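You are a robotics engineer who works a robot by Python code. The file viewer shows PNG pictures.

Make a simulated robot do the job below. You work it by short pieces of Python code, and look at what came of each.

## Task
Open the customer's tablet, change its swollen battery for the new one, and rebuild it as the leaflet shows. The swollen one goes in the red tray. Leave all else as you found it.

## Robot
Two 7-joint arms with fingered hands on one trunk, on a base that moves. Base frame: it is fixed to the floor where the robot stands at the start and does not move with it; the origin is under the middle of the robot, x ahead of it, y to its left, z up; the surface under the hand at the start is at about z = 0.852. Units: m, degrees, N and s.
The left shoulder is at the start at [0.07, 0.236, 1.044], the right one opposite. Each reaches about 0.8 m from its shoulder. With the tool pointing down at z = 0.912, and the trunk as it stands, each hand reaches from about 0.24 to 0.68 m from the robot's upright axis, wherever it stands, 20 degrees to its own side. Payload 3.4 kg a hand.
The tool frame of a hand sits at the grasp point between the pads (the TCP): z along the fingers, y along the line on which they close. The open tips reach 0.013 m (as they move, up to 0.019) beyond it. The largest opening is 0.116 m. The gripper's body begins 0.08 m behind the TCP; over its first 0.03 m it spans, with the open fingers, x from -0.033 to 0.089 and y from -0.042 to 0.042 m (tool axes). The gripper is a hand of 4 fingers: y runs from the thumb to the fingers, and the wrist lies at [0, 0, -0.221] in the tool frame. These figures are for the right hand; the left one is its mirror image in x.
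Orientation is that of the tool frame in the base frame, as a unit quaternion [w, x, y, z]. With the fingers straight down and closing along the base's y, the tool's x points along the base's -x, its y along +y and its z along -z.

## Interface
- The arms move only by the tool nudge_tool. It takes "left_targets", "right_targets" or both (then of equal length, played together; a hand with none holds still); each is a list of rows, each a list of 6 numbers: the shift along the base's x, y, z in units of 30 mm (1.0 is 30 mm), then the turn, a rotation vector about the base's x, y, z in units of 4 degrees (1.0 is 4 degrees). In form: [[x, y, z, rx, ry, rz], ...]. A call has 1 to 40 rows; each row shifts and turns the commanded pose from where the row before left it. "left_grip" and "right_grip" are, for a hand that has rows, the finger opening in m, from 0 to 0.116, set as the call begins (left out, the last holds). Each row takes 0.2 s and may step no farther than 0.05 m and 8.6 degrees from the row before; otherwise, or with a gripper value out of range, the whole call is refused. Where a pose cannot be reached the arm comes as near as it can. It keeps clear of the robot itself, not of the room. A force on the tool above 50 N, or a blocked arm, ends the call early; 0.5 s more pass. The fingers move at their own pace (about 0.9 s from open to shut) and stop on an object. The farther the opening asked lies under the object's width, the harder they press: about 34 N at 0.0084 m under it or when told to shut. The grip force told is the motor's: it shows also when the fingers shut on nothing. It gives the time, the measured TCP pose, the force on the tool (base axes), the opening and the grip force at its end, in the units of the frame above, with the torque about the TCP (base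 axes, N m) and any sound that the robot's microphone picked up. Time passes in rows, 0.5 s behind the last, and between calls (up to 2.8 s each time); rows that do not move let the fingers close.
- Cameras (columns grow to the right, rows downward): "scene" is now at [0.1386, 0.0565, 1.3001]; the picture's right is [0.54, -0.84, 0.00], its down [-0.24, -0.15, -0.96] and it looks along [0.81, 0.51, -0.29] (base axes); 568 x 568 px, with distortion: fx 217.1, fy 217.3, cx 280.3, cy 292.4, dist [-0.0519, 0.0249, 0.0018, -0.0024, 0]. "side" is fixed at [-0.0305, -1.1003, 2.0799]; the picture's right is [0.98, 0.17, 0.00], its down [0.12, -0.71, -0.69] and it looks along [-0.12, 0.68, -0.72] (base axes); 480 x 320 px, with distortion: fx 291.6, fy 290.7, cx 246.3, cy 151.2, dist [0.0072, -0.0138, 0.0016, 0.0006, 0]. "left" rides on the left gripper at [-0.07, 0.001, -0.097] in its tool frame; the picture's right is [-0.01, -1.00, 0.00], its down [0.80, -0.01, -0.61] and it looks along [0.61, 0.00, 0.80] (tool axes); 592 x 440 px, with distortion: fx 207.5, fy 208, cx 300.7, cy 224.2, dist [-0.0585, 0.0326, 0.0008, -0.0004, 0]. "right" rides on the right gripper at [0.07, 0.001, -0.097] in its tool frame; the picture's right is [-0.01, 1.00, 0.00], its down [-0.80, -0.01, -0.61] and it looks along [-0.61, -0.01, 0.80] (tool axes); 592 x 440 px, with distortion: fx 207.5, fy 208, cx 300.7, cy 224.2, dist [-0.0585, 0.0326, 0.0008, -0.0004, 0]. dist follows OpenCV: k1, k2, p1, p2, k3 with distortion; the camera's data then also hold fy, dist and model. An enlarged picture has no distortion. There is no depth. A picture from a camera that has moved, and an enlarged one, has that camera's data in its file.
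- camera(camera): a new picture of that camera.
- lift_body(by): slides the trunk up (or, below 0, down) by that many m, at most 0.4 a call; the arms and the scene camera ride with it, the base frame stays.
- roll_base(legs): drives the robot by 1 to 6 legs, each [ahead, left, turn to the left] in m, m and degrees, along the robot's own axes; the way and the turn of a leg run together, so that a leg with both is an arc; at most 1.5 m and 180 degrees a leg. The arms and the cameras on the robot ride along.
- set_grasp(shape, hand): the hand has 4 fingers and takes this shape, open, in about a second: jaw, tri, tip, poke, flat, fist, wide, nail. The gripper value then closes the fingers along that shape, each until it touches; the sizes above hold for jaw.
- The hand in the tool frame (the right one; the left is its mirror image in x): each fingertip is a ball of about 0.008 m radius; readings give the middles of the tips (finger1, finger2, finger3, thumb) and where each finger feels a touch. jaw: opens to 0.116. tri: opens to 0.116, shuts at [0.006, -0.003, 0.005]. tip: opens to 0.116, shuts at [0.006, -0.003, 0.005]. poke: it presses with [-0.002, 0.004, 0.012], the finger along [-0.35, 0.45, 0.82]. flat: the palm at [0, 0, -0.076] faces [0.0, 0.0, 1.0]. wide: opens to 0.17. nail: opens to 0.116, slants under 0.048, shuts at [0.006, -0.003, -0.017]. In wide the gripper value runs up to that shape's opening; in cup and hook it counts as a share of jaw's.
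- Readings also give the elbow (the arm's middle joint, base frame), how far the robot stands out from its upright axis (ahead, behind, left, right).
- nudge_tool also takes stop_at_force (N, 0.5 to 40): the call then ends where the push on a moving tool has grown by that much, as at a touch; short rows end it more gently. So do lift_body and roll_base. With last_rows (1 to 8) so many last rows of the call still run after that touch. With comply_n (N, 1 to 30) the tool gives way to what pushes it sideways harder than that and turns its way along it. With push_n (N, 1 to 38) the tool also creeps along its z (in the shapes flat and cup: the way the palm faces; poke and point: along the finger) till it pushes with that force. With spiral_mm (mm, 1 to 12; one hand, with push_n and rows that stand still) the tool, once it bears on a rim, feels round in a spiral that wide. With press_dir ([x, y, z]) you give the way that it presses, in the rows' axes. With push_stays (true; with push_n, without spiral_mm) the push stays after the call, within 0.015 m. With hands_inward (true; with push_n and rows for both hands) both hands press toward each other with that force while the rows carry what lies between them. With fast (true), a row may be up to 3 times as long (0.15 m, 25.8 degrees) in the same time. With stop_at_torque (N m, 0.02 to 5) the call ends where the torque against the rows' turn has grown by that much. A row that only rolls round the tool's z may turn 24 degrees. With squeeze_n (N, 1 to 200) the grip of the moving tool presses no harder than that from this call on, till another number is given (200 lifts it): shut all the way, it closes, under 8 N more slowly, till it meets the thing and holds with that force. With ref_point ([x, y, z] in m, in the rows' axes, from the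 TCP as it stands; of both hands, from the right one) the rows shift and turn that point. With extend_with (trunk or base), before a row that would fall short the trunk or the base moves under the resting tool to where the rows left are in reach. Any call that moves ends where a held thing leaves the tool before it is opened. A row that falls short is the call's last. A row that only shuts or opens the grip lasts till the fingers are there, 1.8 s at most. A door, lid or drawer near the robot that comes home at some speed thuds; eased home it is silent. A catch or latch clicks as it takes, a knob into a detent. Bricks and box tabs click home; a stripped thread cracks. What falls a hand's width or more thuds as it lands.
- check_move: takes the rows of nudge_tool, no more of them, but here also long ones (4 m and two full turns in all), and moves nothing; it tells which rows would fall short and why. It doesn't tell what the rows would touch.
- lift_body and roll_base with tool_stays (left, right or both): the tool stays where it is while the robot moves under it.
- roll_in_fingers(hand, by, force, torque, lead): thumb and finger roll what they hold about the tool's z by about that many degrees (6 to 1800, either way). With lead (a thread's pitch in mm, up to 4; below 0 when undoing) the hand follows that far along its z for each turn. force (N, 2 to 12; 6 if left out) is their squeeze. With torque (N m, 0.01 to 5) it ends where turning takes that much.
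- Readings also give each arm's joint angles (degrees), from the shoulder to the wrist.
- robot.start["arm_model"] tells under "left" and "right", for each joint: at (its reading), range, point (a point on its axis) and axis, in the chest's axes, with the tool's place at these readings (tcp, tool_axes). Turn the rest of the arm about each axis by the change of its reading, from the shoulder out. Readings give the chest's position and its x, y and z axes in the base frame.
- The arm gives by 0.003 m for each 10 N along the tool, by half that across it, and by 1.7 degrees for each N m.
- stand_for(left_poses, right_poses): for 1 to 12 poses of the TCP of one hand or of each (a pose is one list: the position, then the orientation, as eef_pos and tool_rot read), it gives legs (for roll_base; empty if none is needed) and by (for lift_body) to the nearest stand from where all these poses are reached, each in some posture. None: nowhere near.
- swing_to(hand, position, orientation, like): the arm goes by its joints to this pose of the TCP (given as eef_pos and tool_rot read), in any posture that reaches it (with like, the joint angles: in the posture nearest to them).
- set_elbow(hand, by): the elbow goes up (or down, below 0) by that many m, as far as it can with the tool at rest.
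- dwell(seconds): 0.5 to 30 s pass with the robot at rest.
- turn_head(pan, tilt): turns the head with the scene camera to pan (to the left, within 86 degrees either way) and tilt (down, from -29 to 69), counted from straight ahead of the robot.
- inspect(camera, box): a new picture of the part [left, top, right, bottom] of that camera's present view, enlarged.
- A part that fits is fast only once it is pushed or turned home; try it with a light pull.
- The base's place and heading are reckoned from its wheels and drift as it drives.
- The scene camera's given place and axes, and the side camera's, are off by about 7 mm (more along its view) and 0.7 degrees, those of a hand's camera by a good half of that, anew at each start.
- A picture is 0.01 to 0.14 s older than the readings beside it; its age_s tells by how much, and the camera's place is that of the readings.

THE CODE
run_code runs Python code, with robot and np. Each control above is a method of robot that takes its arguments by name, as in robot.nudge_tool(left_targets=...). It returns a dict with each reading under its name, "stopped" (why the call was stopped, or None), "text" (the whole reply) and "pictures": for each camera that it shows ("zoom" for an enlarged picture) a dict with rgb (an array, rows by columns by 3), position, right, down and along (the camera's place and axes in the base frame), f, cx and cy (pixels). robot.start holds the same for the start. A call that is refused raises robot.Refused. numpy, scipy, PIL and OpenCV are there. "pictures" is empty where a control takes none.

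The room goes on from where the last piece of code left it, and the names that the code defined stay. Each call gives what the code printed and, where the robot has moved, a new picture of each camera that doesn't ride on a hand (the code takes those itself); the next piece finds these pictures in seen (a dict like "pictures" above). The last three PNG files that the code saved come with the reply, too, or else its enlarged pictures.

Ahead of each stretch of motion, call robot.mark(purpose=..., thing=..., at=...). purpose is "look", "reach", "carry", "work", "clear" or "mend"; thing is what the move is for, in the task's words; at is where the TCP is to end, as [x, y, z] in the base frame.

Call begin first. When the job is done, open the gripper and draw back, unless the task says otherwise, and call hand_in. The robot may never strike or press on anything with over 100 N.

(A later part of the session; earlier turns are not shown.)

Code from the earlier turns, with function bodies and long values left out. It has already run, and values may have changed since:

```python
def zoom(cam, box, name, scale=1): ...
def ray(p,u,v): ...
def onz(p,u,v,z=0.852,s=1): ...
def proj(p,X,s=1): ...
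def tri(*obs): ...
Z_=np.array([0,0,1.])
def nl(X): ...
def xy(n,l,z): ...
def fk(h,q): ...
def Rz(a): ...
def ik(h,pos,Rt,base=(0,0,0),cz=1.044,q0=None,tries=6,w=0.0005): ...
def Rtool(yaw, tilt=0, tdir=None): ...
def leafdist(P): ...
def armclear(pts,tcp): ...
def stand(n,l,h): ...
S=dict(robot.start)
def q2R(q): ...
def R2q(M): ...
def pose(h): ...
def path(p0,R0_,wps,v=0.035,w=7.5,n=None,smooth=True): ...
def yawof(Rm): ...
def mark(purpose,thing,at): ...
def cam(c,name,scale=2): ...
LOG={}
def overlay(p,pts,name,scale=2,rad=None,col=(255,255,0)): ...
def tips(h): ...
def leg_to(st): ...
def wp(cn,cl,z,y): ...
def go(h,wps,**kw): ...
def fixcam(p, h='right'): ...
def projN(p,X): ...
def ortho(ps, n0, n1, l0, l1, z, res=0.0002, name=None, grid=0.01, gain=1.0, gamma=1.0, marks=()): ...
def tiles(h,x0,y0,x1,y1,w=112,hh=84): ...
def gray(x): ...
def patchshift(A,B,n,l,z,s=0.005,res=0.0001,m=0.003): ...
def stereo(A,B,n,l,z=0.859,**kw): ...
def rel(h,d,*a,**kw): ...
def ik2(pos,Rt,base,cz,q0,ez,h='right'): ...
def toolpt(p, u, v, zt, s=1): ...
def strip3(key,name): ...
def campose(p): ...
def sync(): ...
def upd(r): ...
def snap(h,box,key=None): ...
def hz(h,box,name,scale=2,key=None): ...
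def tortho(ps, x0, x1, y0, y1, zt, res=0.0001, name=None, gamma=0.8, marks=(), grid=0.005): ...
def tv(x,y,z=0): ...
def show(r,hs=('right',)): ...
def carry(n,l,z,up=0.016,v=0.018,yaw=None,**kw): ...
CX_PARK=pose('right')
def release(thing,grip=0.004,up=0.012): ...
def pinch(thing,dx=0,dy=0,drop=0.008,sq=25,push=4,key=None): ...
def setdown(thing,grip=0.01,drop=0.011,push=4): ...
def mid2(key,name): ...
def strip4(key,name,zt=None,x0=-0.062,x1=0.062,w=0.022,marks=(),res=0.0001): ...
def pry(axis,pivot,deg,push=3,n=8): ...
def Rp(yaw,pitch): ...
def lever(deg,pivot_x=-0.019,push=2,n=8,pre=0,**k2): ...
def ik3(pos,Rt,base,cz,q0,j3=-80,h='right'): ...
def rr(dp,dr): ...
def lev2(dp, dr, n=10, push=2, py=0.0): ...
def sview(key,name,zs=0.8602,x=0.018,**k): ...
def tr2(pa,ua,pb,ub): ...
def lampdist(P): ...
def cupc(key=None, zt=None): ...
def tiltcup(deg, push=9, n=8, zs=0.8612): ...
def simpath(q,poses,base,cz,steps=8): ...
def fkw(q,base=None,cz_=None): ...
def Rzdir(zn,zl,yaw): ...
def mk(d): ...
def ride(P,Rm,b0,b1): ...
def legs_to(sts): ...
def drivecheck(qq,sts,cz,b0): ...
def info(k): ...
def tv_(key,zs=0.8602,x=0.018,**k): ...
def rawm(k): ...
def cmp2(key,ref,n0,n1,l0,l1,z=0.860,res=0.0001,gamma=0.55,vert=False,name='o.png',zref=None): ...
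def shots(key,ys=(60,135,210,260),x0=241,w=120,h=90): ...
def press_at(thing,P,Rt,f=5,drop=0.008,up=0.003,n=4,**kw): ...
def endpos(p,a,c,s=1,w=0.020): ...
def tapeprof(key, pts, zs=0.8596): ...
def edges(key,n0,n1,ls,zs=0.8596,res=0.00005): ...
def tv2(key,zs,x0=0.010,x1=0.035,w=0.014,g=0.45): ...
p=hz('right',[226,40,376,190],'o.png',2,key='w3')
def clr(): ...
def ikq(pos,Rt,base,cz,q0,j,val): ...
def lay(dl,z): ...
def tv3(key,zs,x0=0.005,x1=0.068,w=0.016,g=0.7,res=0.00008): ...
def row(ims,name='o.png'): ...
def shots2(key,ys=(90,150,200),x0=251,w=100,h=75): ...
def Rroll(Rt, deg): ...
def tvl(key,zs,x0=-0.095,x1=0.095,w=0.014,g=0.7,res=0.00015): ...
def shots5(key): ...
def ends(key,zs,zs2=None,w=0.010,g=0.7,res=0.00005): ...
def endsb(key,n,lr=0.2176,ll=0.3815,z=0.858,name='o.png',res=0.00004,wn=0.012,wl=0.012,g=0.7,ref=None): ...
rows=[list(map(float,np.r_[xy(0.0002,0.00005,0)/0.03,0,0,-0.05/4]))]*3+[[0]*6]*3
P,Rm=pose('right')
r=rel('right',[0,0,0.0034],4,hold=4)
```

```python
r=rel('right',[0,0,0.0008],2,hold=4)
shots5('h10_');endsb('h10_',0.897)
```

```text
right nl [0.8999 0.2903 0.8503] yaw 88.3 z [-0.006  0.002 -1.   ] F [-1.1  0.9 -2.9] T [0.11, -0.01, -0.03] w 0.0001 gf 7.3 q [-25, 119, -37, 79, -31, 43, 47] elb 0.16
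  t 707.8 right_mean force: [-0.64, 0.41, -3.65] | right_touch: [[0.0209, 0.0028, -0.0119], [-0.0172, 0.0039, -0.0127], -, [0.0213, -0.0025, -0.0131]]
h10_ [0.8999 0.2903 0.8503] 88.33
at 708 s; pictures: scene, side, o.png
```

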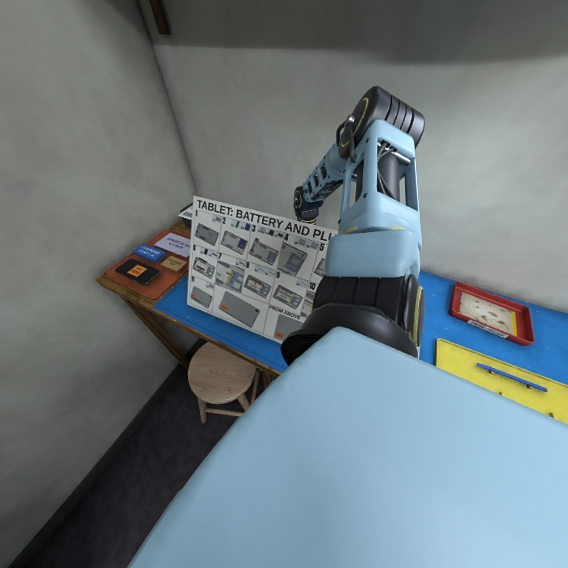

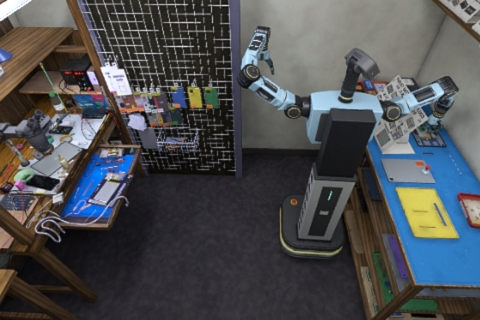

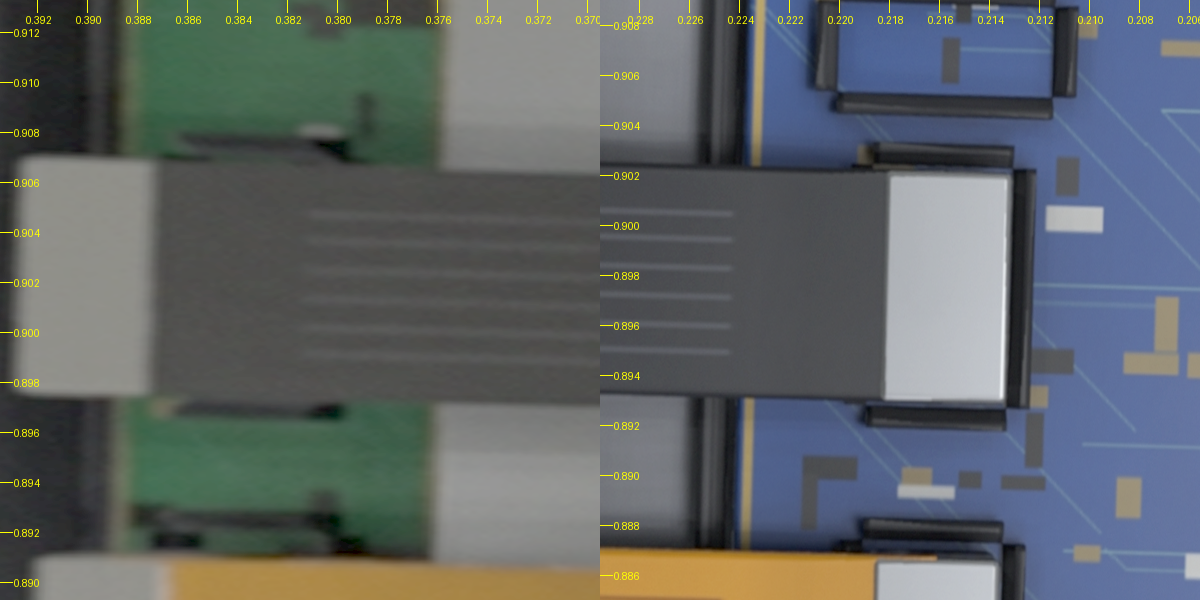

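```python
P,Rm=pose('right');mark('clear','black flex cable',P+0.012*Z_)
r=upd(robot.nudge_tool(right_targets=[[0]*6]*4,push_n=4));show(r)
r=upd(robot.nudge_tool(right_targets=[[0]*6]*3,push_n=3,right_grip=0.004));show(r)
r=rel('right',[0,0,0.008],3,hold=1)
shots5('h11_');endsb('h11_',0.897)
row([tvl(k,0.8605,w=0.02) for k in ['h11_','x2','x3','x4','x5','x6']],'o1.png')
```

```text
right nl [0.8998 0.292  0.8493] yaw 88.5 z [-0.001  0.002 -1.   ] F [ 1.4 -1.2  5.8] T [0.15, -0.02, -0.01] w 0.0001 gf 7.0 q [-26, 119, -36, 78, -31, 43, 47] elb 0.15
  t 708.9 right_mean force: [1.43, -0.48, 2.86] | right_touch: [[0.0194, 0.0031, -0.0118], [-0.0174, 0.0028, -0.0125], [-0.0175, -0.0034, -0.0128], [0.0201, -0.003, -0.0119]]
right nl [0.8999 0.2905 0.8504] yaw 88.5 z [-0.002 -0.001 -1.   ] F [ 0.4 -0.5  5.2] T [-0.05, 0.01, 0.03] w 0.0048 gf 0.0 q [-26, 119, -36, 78, -31, 43, 47] elb 0.16
  t 710.6 right_mean force: [0.43, 0.02, 4.77] | right_touch: [[0.0143, 0.0096, -0.0095], [-0.0231, 0.0105, -0.0088], [-0.0183, -0.0076, -0.0081], [0.0183, -0.0082, -0.0086]]
right nl [0.8992 0.2904 0.8561] yaw 88.4 z [-0.004 -0.001 -1.   ] F [-0.2 -0.2  0.2] T [0.0, -0.01, 0.01] w 0.004 gf 0.1 q [-24, 120, -37, 79, -31, 44, 47] elb 0.16
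  t 711.6 
h11_ [0.8992 0.2904 0.8561] 88.42
at 712 s; pictures: scene, side, o.png, o1.png
```

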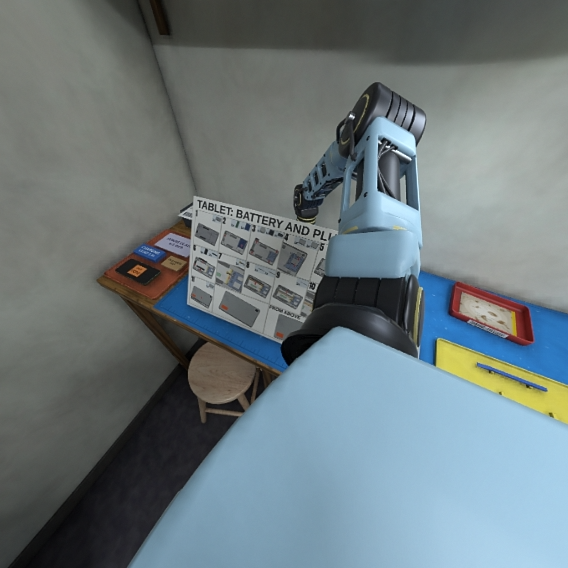

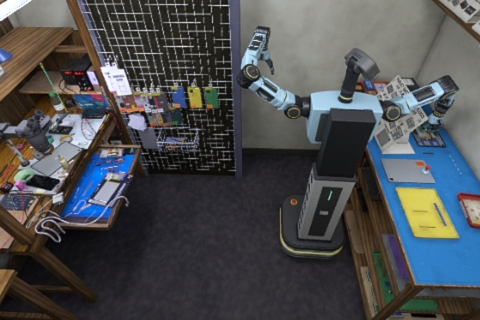

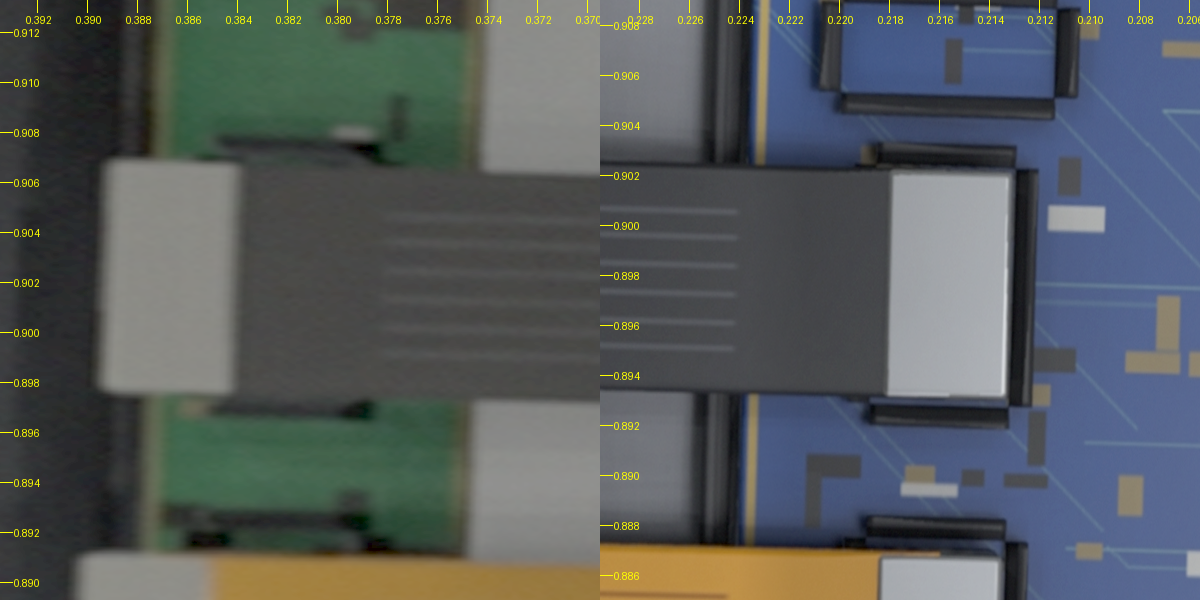

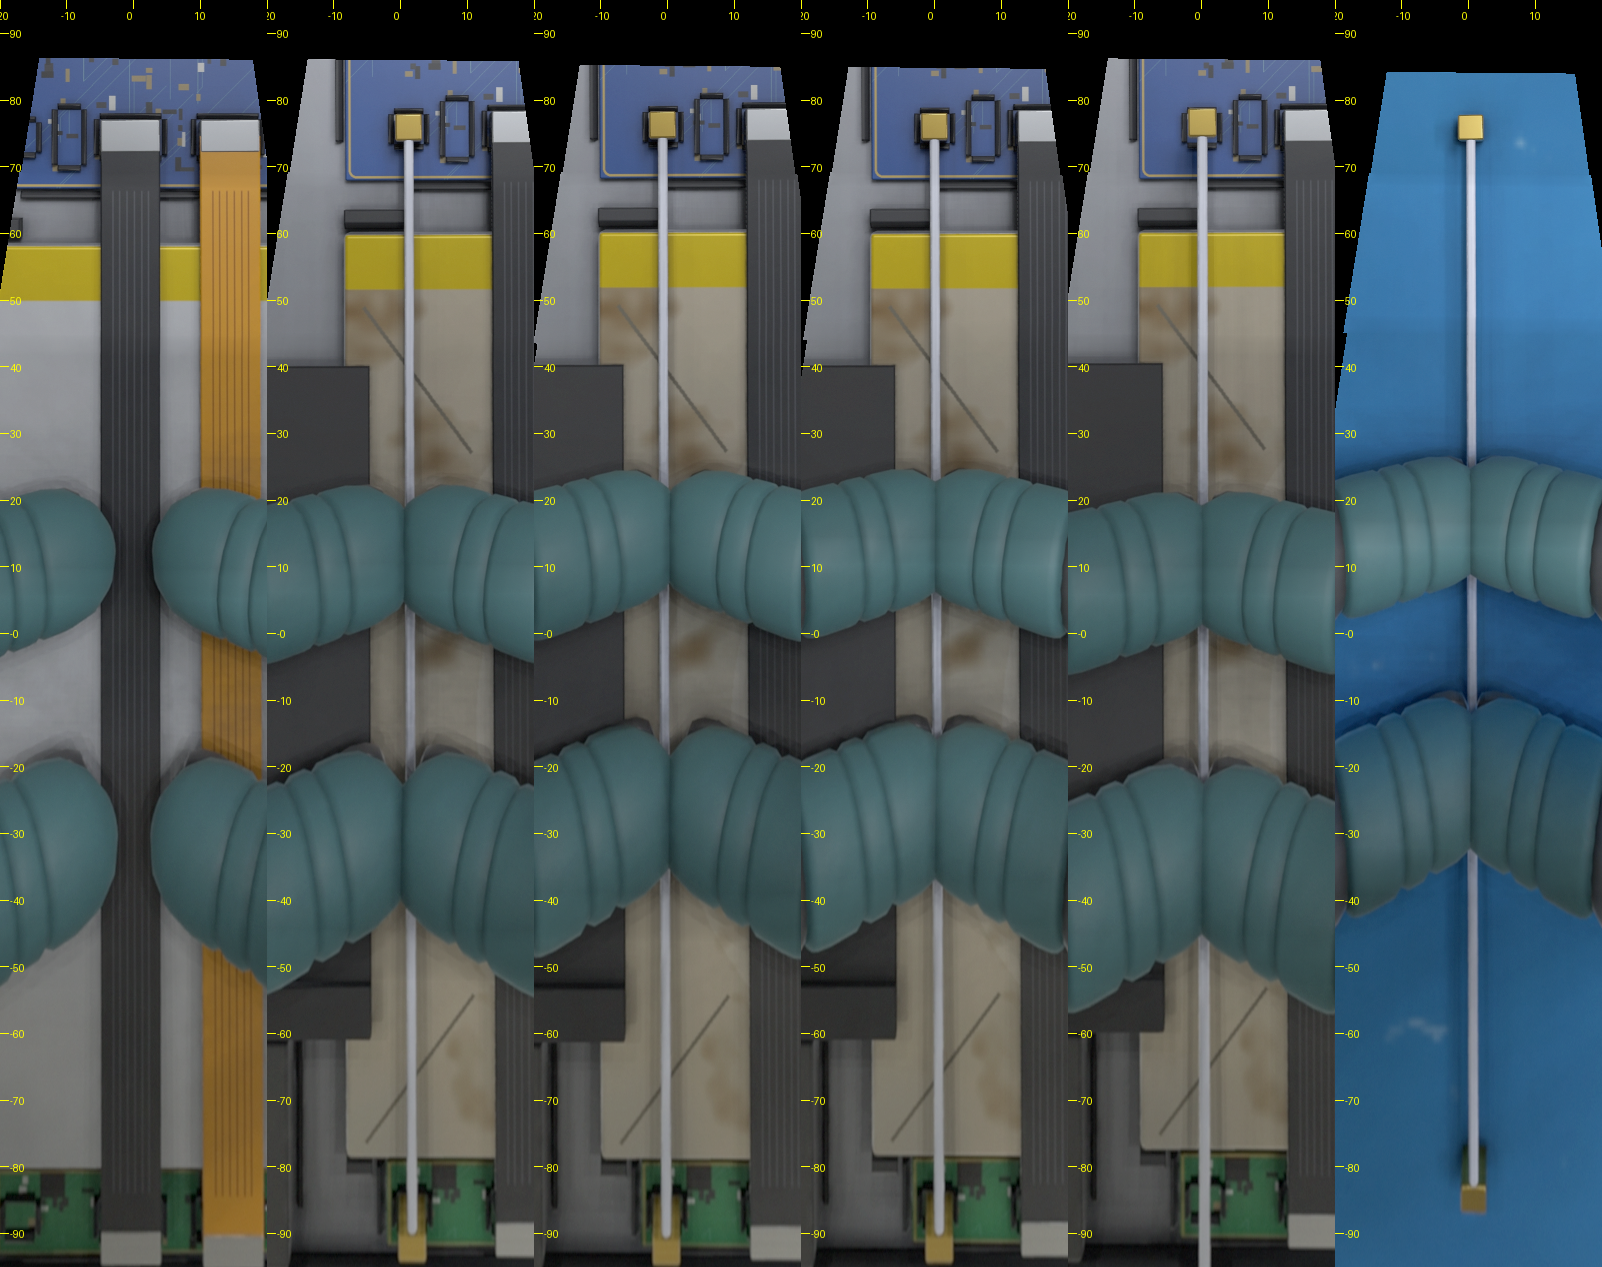

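```python
import inspect as _I
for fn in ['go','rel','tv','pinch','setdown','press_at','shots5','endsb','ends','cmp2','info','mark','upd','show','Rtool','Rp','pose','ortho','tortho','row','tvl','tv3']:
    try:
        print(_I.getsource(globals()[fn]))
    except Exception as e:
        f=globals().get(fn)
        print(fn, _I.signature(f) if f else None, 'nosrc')
print(list(LOG.keys()))
```

```text
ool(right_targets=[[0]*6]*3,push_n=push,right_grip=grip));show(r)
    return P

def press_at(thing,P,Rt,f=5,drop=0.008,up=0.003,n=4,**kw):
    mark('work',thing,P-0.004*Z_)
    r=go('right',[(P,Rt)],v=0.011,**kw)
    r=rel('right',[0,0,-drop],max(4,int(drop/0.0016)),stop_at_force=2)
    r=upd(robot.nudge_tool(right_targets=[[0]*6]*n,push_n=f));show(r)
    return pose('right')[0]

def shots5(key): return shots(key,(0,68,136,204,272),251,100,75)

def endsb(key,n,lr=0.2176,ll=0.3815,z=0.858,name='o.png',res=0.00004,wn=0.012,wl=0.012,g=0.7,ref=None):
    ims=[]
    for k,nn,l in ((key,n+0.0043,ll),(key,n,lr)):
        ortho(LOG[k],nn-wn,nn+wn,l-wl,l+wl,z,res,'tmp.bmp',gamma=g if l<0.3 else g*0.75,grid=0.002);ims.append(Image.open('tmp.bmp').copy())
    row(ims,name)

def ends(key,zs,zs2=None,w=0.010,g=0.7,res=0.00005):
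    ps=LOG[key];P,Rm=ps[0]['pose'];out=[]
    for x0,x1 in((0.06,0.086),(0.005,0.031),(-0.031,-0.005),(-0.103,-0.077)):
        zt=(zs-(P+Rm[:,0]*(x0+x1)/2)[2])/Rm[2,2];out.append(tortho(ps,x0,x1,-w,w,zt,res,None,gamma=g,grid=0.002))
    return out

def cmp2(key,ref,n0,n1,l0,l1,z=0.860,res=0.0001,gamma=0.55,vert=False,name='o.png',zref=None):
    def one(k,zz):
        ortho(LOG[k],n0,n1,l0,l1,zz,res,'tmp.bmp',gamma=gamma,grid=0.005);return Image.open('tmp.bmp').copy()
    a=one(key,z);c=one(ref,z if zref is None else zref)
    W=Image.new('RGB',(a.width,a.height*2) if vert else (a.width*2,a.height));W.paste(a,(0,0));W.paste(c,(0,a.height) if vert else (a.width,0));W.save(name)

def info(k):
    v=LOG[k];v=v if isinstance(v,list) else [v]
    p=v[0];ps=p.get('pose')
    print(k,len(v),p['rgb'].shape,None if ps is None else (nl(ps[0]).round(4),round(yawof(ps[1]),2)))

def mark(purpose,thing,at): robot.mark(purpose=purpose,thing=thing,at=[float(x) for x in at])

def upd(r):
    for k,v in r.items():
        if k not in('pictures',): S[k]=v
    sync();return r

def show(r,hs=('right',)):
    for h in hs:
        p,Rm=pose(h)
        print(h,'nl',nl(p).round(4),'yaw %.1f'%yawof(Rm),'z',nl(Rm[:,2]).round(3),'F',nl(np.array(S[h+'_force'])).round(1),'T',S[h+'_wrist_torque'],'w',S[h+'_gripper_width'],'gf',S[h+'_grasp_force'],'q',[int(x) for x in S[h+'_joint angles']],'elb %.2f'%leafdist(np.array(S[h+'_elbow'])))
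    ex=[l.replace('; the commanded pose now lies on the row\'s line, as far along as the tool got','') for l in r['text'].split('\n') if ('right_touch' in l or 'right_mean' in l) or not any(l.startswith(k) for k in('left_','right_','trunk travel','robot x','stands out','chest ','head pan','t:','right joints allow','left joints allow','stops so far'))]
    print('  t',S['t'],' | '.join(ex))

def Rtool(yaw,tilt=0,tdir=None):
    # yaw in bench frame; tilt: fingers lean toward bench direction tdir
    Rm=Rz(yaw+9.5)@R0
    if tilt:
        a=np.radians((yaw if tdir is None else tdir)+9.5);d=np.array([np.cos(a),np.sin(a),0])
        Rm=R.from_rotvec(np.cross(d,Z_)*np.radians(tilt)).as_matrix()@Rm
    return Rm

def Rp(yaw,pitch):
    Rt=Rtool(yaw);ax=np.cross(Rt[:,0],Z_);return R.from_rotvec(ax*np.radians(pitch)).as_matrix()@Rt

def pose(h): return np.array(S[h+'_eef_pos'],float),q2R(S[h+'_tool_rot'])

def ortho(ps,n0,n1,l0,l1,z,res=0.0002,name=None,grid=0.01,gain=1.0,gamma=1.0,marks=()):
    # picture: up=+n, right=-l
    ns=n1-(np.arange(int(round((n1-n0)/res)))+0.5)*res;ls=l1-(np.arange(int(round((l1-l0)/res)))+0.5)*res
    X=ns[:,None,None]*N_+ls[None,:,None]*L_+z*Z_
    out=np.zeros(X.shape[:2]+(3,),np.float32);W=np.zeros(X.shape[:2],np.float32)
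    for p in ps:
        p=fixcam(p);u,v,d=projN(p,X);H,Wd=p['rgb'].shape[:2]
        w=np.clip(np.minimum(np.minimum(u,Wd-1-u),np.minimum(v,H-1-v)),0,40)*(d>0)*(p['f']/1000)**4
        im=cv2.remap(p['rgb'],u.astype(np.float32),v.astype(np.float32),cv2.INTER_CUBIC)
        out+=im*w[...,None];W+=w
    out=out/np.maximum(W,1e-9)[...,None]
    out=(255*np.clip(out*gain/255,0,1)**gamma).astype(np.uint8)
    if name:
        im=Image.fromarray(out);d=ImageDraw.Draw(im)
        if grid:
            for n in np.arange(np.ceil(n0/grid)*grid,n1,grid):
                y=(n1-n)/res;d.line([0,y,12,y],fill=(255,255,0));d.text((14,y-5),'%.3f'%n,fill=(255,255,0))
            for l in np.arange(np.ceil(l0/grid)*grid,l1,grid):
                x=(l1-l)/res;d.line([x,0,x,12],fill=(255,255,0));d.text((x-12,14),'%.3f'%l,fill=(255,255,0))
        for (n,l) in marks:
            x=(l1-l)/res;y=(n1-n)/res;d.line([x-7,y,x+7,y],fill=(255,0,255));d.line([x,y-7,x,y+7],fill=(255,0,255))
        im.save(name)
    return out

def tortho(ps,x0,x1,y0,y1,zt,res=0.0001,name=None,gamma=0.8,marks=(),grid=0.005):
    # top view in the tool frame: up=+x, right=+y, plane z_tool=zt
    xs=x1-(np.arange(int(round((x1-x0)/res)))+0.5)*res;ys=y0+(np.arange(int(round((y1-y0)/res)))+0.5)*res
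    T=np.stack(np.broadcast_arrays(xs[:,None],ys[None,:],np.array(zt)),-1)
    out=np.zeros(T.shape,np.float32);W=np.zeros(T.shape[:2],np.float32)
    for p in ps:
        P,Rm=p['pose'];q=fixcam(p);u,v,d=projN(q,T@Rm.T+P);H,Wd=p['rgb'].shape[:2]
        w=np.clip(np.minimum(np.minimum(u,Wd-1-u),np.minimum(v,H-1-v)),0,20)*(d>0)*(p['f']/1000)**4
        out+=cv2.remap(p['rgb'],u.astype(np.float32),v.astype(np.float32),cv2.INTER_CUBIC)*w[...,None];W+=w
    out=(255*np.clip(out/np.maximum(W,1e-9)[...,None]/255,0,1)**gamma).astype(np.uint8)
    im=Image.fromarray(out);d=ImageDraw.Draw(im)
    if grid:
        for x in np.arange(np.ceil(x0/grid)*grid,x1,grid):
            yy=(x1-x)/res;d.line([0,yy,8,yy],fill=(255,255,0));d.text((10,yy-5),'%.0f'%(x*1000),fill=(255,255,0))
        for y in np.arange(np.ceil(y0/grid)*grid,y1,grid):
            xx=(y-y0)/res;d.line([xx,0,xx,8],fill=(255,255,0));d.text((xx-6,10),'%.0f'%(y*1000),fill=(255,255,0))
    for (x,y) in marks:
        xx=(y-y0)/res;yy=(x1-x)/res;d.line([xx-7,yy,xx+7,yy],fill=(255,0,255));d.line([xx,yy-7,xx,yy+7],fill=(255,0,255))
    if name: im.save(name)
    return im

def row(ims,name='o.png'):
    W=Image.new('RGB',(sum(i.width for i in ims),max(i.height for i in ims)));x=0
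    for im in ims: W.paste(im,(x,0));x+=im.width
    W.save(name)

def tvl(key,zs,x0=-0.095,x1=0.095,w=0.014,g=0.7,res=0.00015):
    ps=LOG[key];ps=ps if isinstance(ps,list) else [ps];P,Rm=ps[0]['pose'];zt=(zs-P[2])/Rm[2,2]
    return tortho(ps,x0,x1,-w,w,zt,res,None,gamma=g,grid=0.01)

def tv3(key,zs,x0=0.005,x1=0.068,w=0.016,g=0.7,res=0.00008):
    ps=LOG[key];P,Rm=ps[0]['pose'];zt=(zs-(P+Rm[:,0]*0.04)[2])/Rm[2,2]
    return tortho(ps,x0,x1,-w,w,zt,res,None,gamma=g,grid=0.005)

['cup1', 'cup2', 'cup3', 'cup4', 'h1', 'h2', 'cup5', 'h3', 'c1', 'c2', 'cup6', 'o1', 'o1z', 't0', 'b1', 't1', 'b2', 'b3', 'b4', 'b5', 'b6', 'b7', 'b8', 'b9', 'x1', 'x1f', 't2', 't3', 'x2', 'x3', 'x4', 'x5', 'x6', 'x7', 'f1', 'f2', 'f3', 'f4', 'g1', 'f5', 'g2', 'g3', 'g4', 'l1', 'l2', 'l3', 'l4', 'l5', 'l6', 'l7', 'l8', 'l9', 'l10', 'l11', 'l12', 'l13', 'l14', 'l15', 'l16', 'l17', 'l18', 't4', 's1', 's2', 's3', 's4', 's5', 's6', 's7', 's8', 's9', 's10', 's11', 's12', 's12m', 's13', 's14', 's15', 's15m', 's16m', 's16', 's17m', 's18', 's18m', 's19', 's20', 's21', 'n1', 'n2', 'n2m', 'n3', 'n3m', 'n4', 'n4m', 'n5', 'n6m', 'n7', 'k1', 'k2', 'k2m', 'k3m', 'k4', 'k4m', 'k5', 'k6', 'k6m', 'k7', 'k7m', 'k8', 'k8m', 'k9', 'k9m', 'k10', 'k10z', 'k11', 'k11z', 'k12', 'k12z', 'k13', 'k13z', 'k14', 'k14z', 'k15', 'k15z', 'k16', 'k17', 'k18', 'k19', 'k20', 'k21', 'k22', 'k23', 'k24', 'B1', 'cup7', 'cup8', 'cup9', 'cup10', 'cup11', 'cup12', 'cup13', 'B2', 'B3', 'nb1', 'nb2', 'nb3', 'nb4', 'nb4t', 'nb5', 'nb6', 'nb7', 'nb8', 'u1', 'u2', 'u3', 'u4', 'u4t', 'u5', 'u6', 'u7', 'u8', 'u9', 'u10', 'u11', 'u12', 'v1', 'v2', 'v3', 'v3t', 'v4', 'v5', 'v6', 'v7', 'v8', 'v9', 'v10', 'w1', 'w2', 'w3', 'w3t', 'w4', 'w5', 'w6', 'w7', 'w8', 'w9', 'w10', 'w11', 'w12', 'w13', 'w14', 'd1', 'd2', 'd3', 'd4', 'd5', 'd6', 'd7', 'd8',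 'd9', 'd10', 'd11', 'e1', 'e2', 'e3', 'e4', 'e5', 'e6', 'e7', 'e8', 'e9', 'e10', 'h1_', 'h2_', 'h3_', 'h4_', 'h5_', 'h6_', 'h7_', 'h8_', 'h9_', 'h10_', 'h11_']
at 712 s; pictures: none, as the robot has not moved
```

```python
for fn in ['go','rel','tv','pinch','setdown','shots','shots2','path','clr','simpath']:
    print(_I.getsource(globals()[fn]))
for k in ['x1','x1f','x2','x3','x4','x5','x6','x7','b1','b2','b3','b4','b5','b6','b7','b8','b9']: info(k)
print(nl(CX_PARK) if np.size(CX_PARK)==3 else CX_PARK)
```

```text
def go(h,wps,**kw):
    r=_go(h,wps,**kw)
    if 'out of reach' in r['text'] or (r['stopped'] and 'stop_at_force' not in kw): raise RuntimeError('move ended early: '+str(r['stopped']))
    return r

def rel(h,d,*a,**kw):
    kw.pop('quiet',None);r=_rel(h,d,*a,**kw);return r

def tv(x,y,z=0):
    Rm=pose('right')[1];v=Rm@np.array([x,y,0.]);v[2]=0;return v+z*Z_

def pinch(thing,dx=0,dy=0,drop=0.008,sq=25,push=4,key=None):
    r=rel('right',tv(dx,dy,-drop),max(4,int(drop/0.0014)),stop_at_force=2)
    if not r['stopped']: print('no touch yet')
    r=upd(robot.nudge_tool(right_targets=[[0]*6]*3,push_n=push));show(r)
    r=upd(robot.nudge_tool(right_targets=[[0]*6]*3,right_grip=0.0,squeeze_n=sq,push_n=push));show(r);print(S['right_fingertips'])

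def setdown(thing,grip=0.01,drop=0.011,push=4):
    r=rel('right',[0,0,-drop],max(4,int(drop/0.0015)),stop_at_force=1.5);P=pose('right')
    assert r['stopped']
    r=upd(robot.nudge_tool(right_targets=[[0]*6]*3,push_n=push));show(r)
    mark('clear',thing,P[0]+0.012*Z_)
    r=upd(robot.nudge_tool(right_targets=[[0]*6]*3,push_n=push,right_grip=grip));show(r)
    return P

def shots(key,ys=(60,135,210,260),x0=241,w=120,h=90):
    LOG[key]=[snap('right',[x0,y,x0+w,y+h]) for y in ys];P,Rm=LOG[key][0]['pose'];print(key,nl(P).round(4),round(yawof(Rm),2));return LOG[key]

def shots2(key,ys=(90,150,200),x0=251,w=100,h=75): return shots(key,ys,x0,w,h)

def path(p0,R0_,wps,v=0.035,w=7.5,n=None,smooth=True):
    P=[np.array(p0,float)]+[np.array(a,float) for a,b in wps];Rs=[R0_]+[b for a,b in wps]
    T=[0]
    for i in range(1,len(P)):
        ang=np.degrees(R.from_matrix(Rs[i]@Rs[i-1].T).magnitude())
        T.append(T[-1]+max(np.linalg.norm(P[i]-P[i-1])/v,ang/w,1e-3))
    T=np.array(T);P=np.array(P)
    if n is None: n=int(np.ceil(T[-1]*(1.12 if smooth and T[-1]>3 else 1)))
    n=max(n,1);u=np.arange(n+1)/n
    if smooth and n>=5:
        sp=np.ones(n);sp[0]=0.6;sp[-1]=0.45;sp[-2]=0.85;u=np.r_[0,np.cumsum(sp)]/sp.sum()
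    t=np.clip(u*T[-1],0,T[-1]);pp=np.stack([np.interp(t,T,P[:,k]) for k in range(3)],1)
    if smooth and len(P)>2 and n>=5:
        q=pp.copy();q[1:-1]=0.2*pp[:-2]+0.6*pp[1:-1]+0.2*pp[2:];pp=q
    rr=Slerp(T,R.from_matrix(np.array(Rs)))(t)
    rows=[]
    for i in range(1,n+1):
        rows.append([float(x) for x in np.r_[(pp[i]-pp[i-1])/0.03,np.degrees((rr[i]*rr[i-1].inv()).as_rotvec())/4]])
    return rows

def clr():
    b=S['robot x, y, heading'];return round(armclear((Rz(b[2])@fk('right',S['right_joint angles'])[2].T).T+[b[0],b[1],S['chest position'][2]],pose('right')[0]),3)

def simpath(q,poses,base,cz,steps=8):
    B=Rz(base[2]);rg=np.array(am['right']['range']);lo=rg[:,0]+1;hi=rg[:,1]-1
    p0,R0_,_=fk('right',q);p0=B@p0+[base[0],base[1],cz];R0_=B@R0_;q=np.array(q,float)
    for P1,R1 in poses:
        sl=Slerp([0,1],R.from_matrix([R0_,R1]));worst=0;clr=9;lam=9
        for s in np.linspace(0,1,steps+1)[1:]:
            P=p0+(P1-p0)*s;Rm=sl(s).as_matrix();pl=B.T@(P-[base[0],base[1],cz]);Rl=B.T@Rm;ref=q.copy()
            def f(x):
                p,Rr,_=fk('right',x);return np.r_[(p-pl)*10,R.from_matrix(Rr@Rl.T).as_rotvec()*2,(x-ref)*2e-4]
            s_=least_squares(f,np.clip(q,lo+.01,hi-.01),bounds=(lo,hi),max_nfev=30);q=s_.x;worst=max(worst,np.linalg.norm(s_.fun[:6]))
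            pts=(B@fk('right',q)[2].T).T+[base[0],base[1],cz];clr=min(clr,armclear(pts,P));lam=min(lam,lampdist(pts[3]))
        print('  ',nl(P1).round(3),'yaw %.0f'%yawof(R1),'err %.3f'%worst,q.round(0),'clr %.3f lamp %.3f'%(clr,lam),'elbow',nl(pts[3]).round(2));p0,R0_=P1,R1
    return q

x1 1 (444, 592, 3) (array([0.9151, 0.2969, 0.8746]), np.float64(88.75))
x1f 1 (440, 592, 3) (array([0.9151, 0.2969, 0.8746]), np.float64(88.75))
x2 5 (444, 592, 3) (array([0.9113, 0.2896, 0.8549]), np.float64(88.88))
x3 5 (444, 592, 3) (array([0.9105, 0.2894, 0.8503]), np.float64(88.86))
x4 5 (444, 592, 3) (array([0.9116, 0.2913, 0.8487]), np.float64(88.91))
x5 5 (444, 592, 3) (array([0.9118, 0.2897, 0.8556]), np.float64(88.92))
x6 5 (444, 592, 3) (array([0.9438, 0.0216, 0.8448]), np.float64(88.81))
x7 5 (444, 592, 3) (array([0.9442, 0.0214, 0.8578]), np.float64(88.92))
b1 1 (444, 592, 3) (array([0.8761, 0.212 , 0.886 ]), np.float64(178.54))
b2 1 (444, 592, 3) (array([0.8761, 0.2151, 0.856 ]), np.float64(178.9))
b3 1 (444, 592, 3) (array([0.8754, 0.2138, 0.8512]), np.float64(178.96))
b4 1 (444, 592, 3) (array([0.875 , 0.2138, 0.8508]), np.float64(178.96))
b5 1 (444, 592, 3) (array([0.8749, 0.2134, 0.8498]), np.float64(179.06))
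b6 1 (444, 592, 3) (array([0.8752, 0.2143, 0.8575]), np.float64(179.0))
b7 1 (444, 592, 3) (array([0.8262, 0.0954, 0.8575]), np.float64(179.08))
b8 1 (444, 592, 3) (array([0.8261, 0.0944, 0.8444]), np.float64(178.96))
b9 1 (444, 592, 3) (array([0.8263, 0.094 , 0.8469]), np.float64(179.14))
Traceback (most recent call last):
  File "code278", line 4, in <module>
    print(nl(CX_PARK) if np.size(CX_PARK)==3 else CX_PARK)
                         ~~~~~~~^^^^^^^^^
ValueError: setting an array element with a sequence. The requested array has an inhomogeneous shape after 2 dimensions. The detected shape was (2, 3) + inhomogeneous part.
at 712 s; pictures: none, as the robot has not moved
```

```python
print(CX_PARK)
ims=[tvl(k,z,x0=-0.10,x1=0.095) for k,z in (('x2',0.8585),('x3',0.8585),('x4',0.8585),('x5',0.8655),('x6',0.854),('x7',0.854))]
row(ims,'o.png')
p=cam('scene');print(p['rgb'].shape)
ortho([snap('right')] if False else LOG['x7'],0.92,0.97,-0.09,0.12,0.854,0.00015,'o2.png',gamma=0.7)
```

```text
(array([0.9273, 0.1771, 0.8448]), array([[ 0.1446, -0.9895,  0.0005],
       [-0.9895, -0.1446,  0.0009],
       [-0.0008, -0.0007, -1.    ]]))
Traceback (most recent call last):
  File "code279", line 4, in <module>
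    p=cam('scene');print(p['rgb'].shape)
TypeError: cam() missing 1 required positional argument: 'name'
at 712 s; pictures: o.png
```

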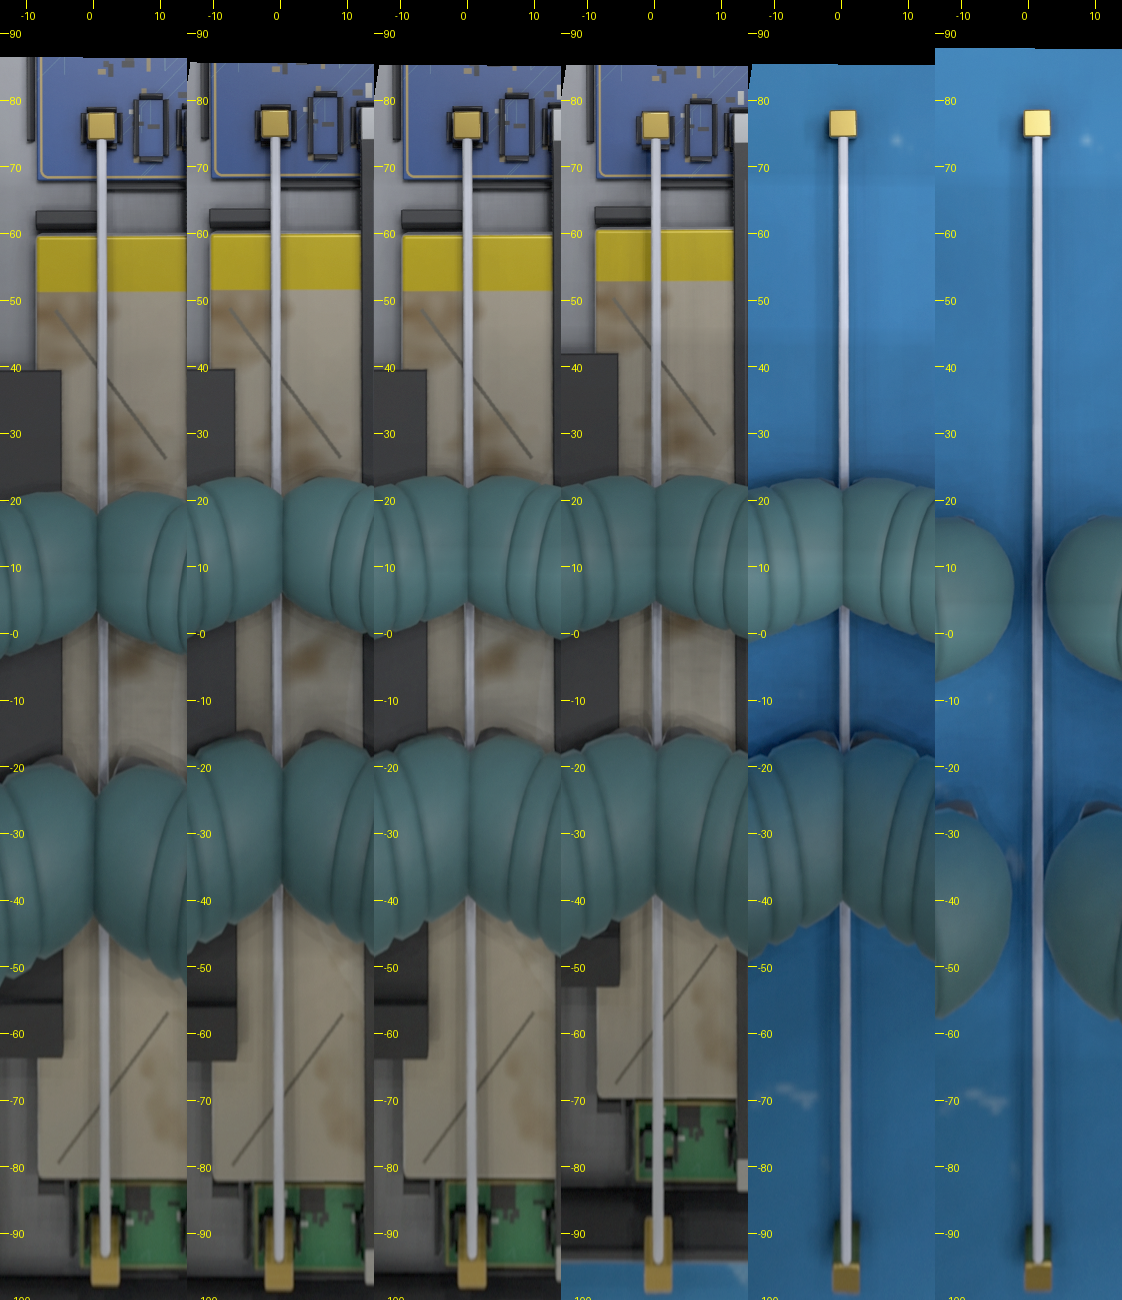

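```python
b=S['robot x, y, heading'];cz=S['chest position'][2];q=S['right_joint angles'];print(b,cz,q)
Rt=Rtool(88.8)
simpath(q,[(xy(0.905,0.27,0.875),Rt),(xy(0.935,0.08,0.875),Rt),(xy(0.943,0.0216,0.858),Rt),(xy(0.943,0.0216,0.845),Rt)],b,cz)
p0,R0c=pose('right')
rows=path(p0,R0c,[(xy(0.903,0.28,0.875),Rt),(xy(0.938,0.06,0.875),Rt),(xy(0.943,0.0216,0.858),Rt)])
print(robot.check_move(right_targets=rows)['text'])
```

```text
[0.2387, 0.0537, 97.1] 1.1785 [-24.8, 120.1, -37.9, 79.6, -31.1, 44.3, 47.7]
   [0.905 0.27  0.875] yaw 89 err 0.000 [-18. 123. -45.  82. -30.  44.  45.] clr 0.121 lamp 0.191 elbow [0.73 0.12 1.3 ]
   [0.935 0.08  0.875] yaw 89 err 0.000 [ 10. 126. -88.  87. -19.  40.  15.] clr 0.133 lamp 0.177 elbow [0.72 0.04 1.31]
   [0.943 0.022 0.858] yaw 89 err 0.000 [  19.  123. -101.   83.  -16.   40.    5.] clr 0.147 lamp 0.180 elbow [0.73 0.01 1.29]
   [0.943 0.022 0.845] yaw 89 err 0.000 [  20.  121. -102.   82.  -15.   39.    5.] clr 0.147 lamp 0.192 elbow [0.73 0.02 1.29]
every row is in reach
right fingertips at the last pose, as now bent (base frame): [[0.919, 0.157, 0.875], [0.914, 0.195, 0.875], [0.934, 0.197, 0.875], [0.939, 0.16, 0.875]]
at 712 s; pictures: scene, side
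```

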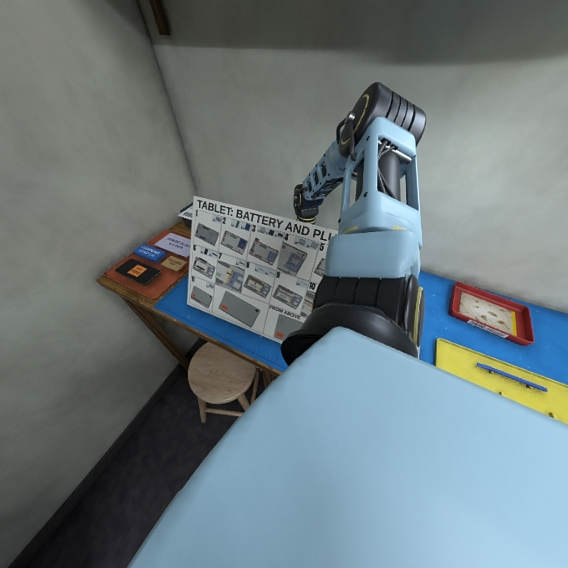

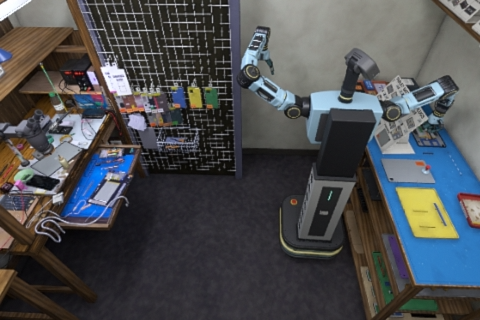

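```python
Rt=Rtool(88.8)
mark('reach','coax cable',xy(0.943,0.0216,0.8448))
r=go('right',[(xy(0.903,0.28,0.875),Rt),(xy(0.938,0.06,0.875),Rt),(xy(0.9432,0.0216,0.857),Rt)],hold=1)
shots5('y1')
row([tvl('y1',0.854,x0=-0.10),tvl('x7',0.854,x0=-0.10),tvl('x6',0.854,x0=-0.10)],'o.png')
```

```text
right nl [0.9438 0.0218 0.858 ] yaw 88.4 z [-0.004  0.001 -1.   ] F [ 1.  -0.3 -0.2] T [0.0, -0.02, -0.03] w 0.0041 gf 0.0 q [19, 122, -101, 81, -15, 40, 4] elb 0.19
  t 714.6 
y1 [0.9438 0.0218 0.858 ] 88.36
at 715 s; pictures: scene, side, o.png
```

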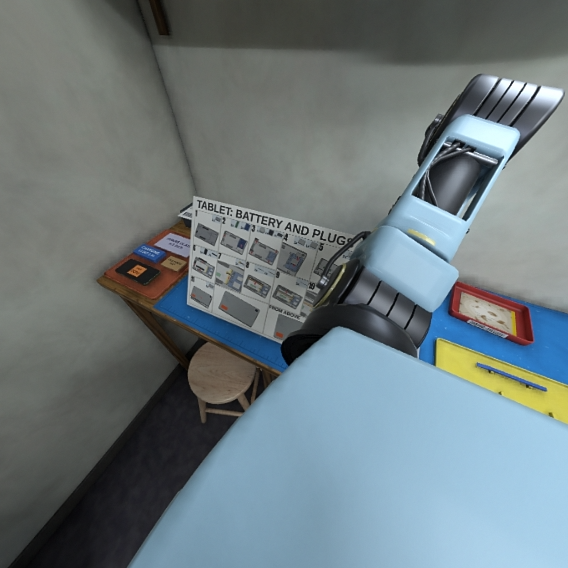

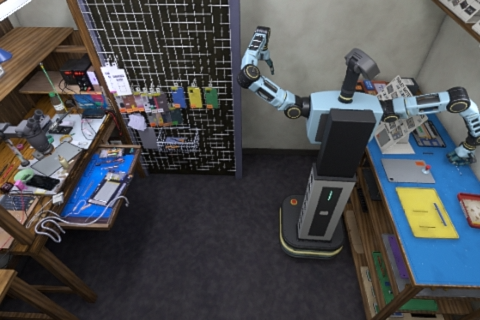

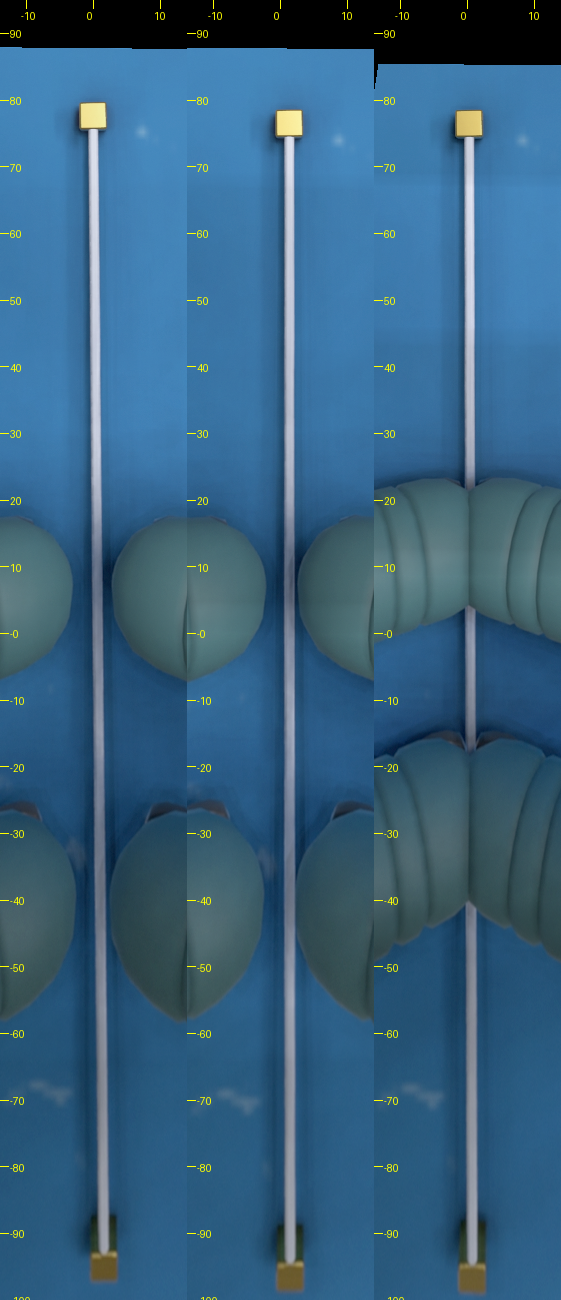

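```python
P,Rm=pose('right')
r=go('right',[(P+tv(0.001,0.0003,-0.007),Rtool(88.8))],v=0.007)
pinch('coax cable',drop=0.008,sq=200,push=4)
shots5('y2')
row([tvl('y2',0.854,x0=-0.10),tvl('x6',0.854,x0=-0.10)],'o.png')
```

```text
right nl [0.9443 0.0219 0.8505] yaw 88.9 z [ 0.004  0.002 -1.   ] F [-0.4  0.1 -0.1] T [-0.01, 0.04, -0.04] w 0.0041 gf 0.0 q [20, 121, -102, 81, -15, 39, 4] elb 0.18
  t 715.5 
right nl [0.9422 0.0206 0.843 ] yaw 88.8 z [ 0.003  0.001 -1.   ] F [ 0.2  0.1 -0.4] T [0.0, 0.03, 0.0] w 0.0044 gf 0.1 q [20, 120, -102, 81, -14, 38, 3] elb 0.18
  t 717.3 stopped in row 5 (right hand): the force on the tool changed by as much as was asked
right nl [0.9428 0.0218 0.8432] yaw 88.8 z [ 0.003  0.002 -1.   ] F [-0.4 -0.4  4.7] T [-0.05, -0.05, 0.0] w 0.0039 gf 0.2 q [20, 120, -102, 80, -14, 38, 4] elb 0.18
  t 718.5 right_mean force: [0.25, 0.13, 3.14] | right_touch: [[0.0192, 0.0074, -0.0091], [-0.0183, 0.0067, -0.0092], [-0.0179, -0.0061, -0.0088], [0.0184, -0.0072, -0.0092]]
right nl [0.9426 0.0219 0.8432] yaw 88.8 z [ 0.003  0.003 -1.   ] F [1.5 0.8 3.7] T [0.0, 0.05, -0.01] w 0.0 gf 5.2 q [20, 120, -102, 80, -14, 38, 3] elb 0.18
  t 719.5 right_mean force: [0.53, 0.04, 3.95] | right_touch: [[0.0168, 0.0014, -0.0121], -, -, [0.019, -0.0013, -0.0131]]
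[[0.0184, 0.0038, -0.0192], [-0.0187, 0.0039, -0.0194], [-0.0195, -0.0047, -0.0188], [0.0185, -0.0049, -0.0193]]
y2 [0.9426 0.0219 0.8432] 88.78
at 720 s; pictures: scene, side, o.png
```

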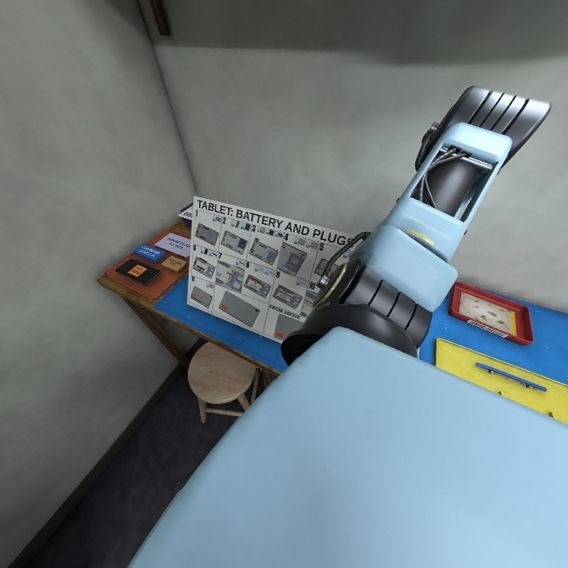

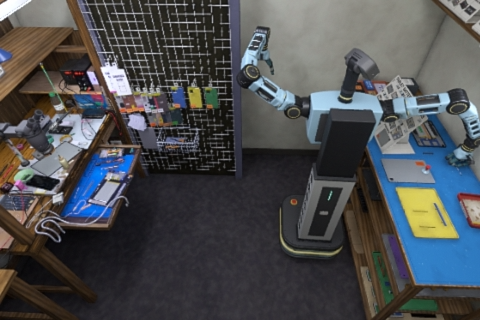

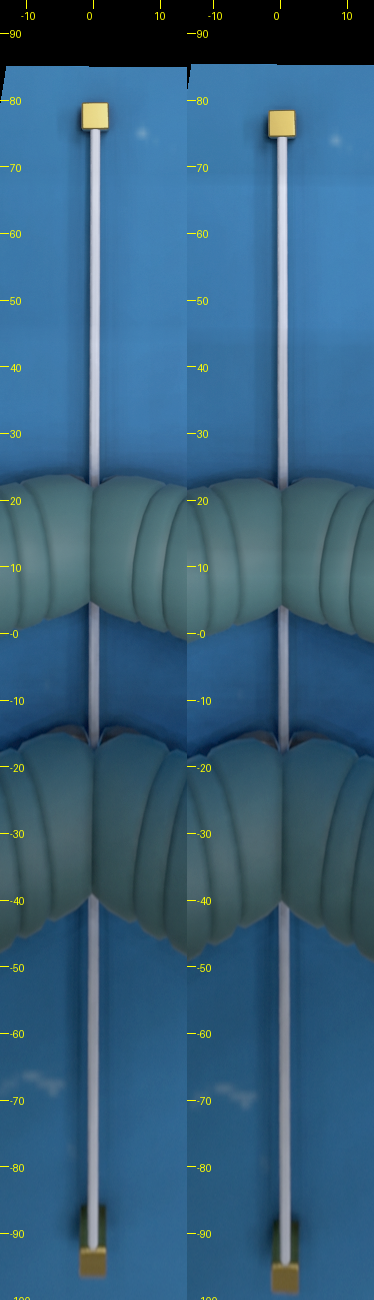

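```python
mark('carry','coax cable',xy(0.917,0.291,0.856))
r=rel('right',[0,0,0.012],4)
shots5('y3')
P,Rm=pose('right')
zs=0.854+(P[2]-0.8432)
row([tvl('y3',zs,x0=-0.10),tvl('y2',0.854,x0=-0.10),tvl('y3',0.854,x0=-0.10)],'o.png')
```

```text
right nl [0.943  0.021  0.8531] yaw 88.8 z [ 0.004 -0.    -1.   ] F [-0.2  0.7  0.4] T [-0.01, -0.03, 0.01] w 0.0 gf 10.0 q [19, 122, -101, 81, -15, 39, 4] elb 0.19
  t 720.9 
y3 [0.943  0.021  0.8531] 88.83
at 721 s; pictures: scene, side, o.png
```

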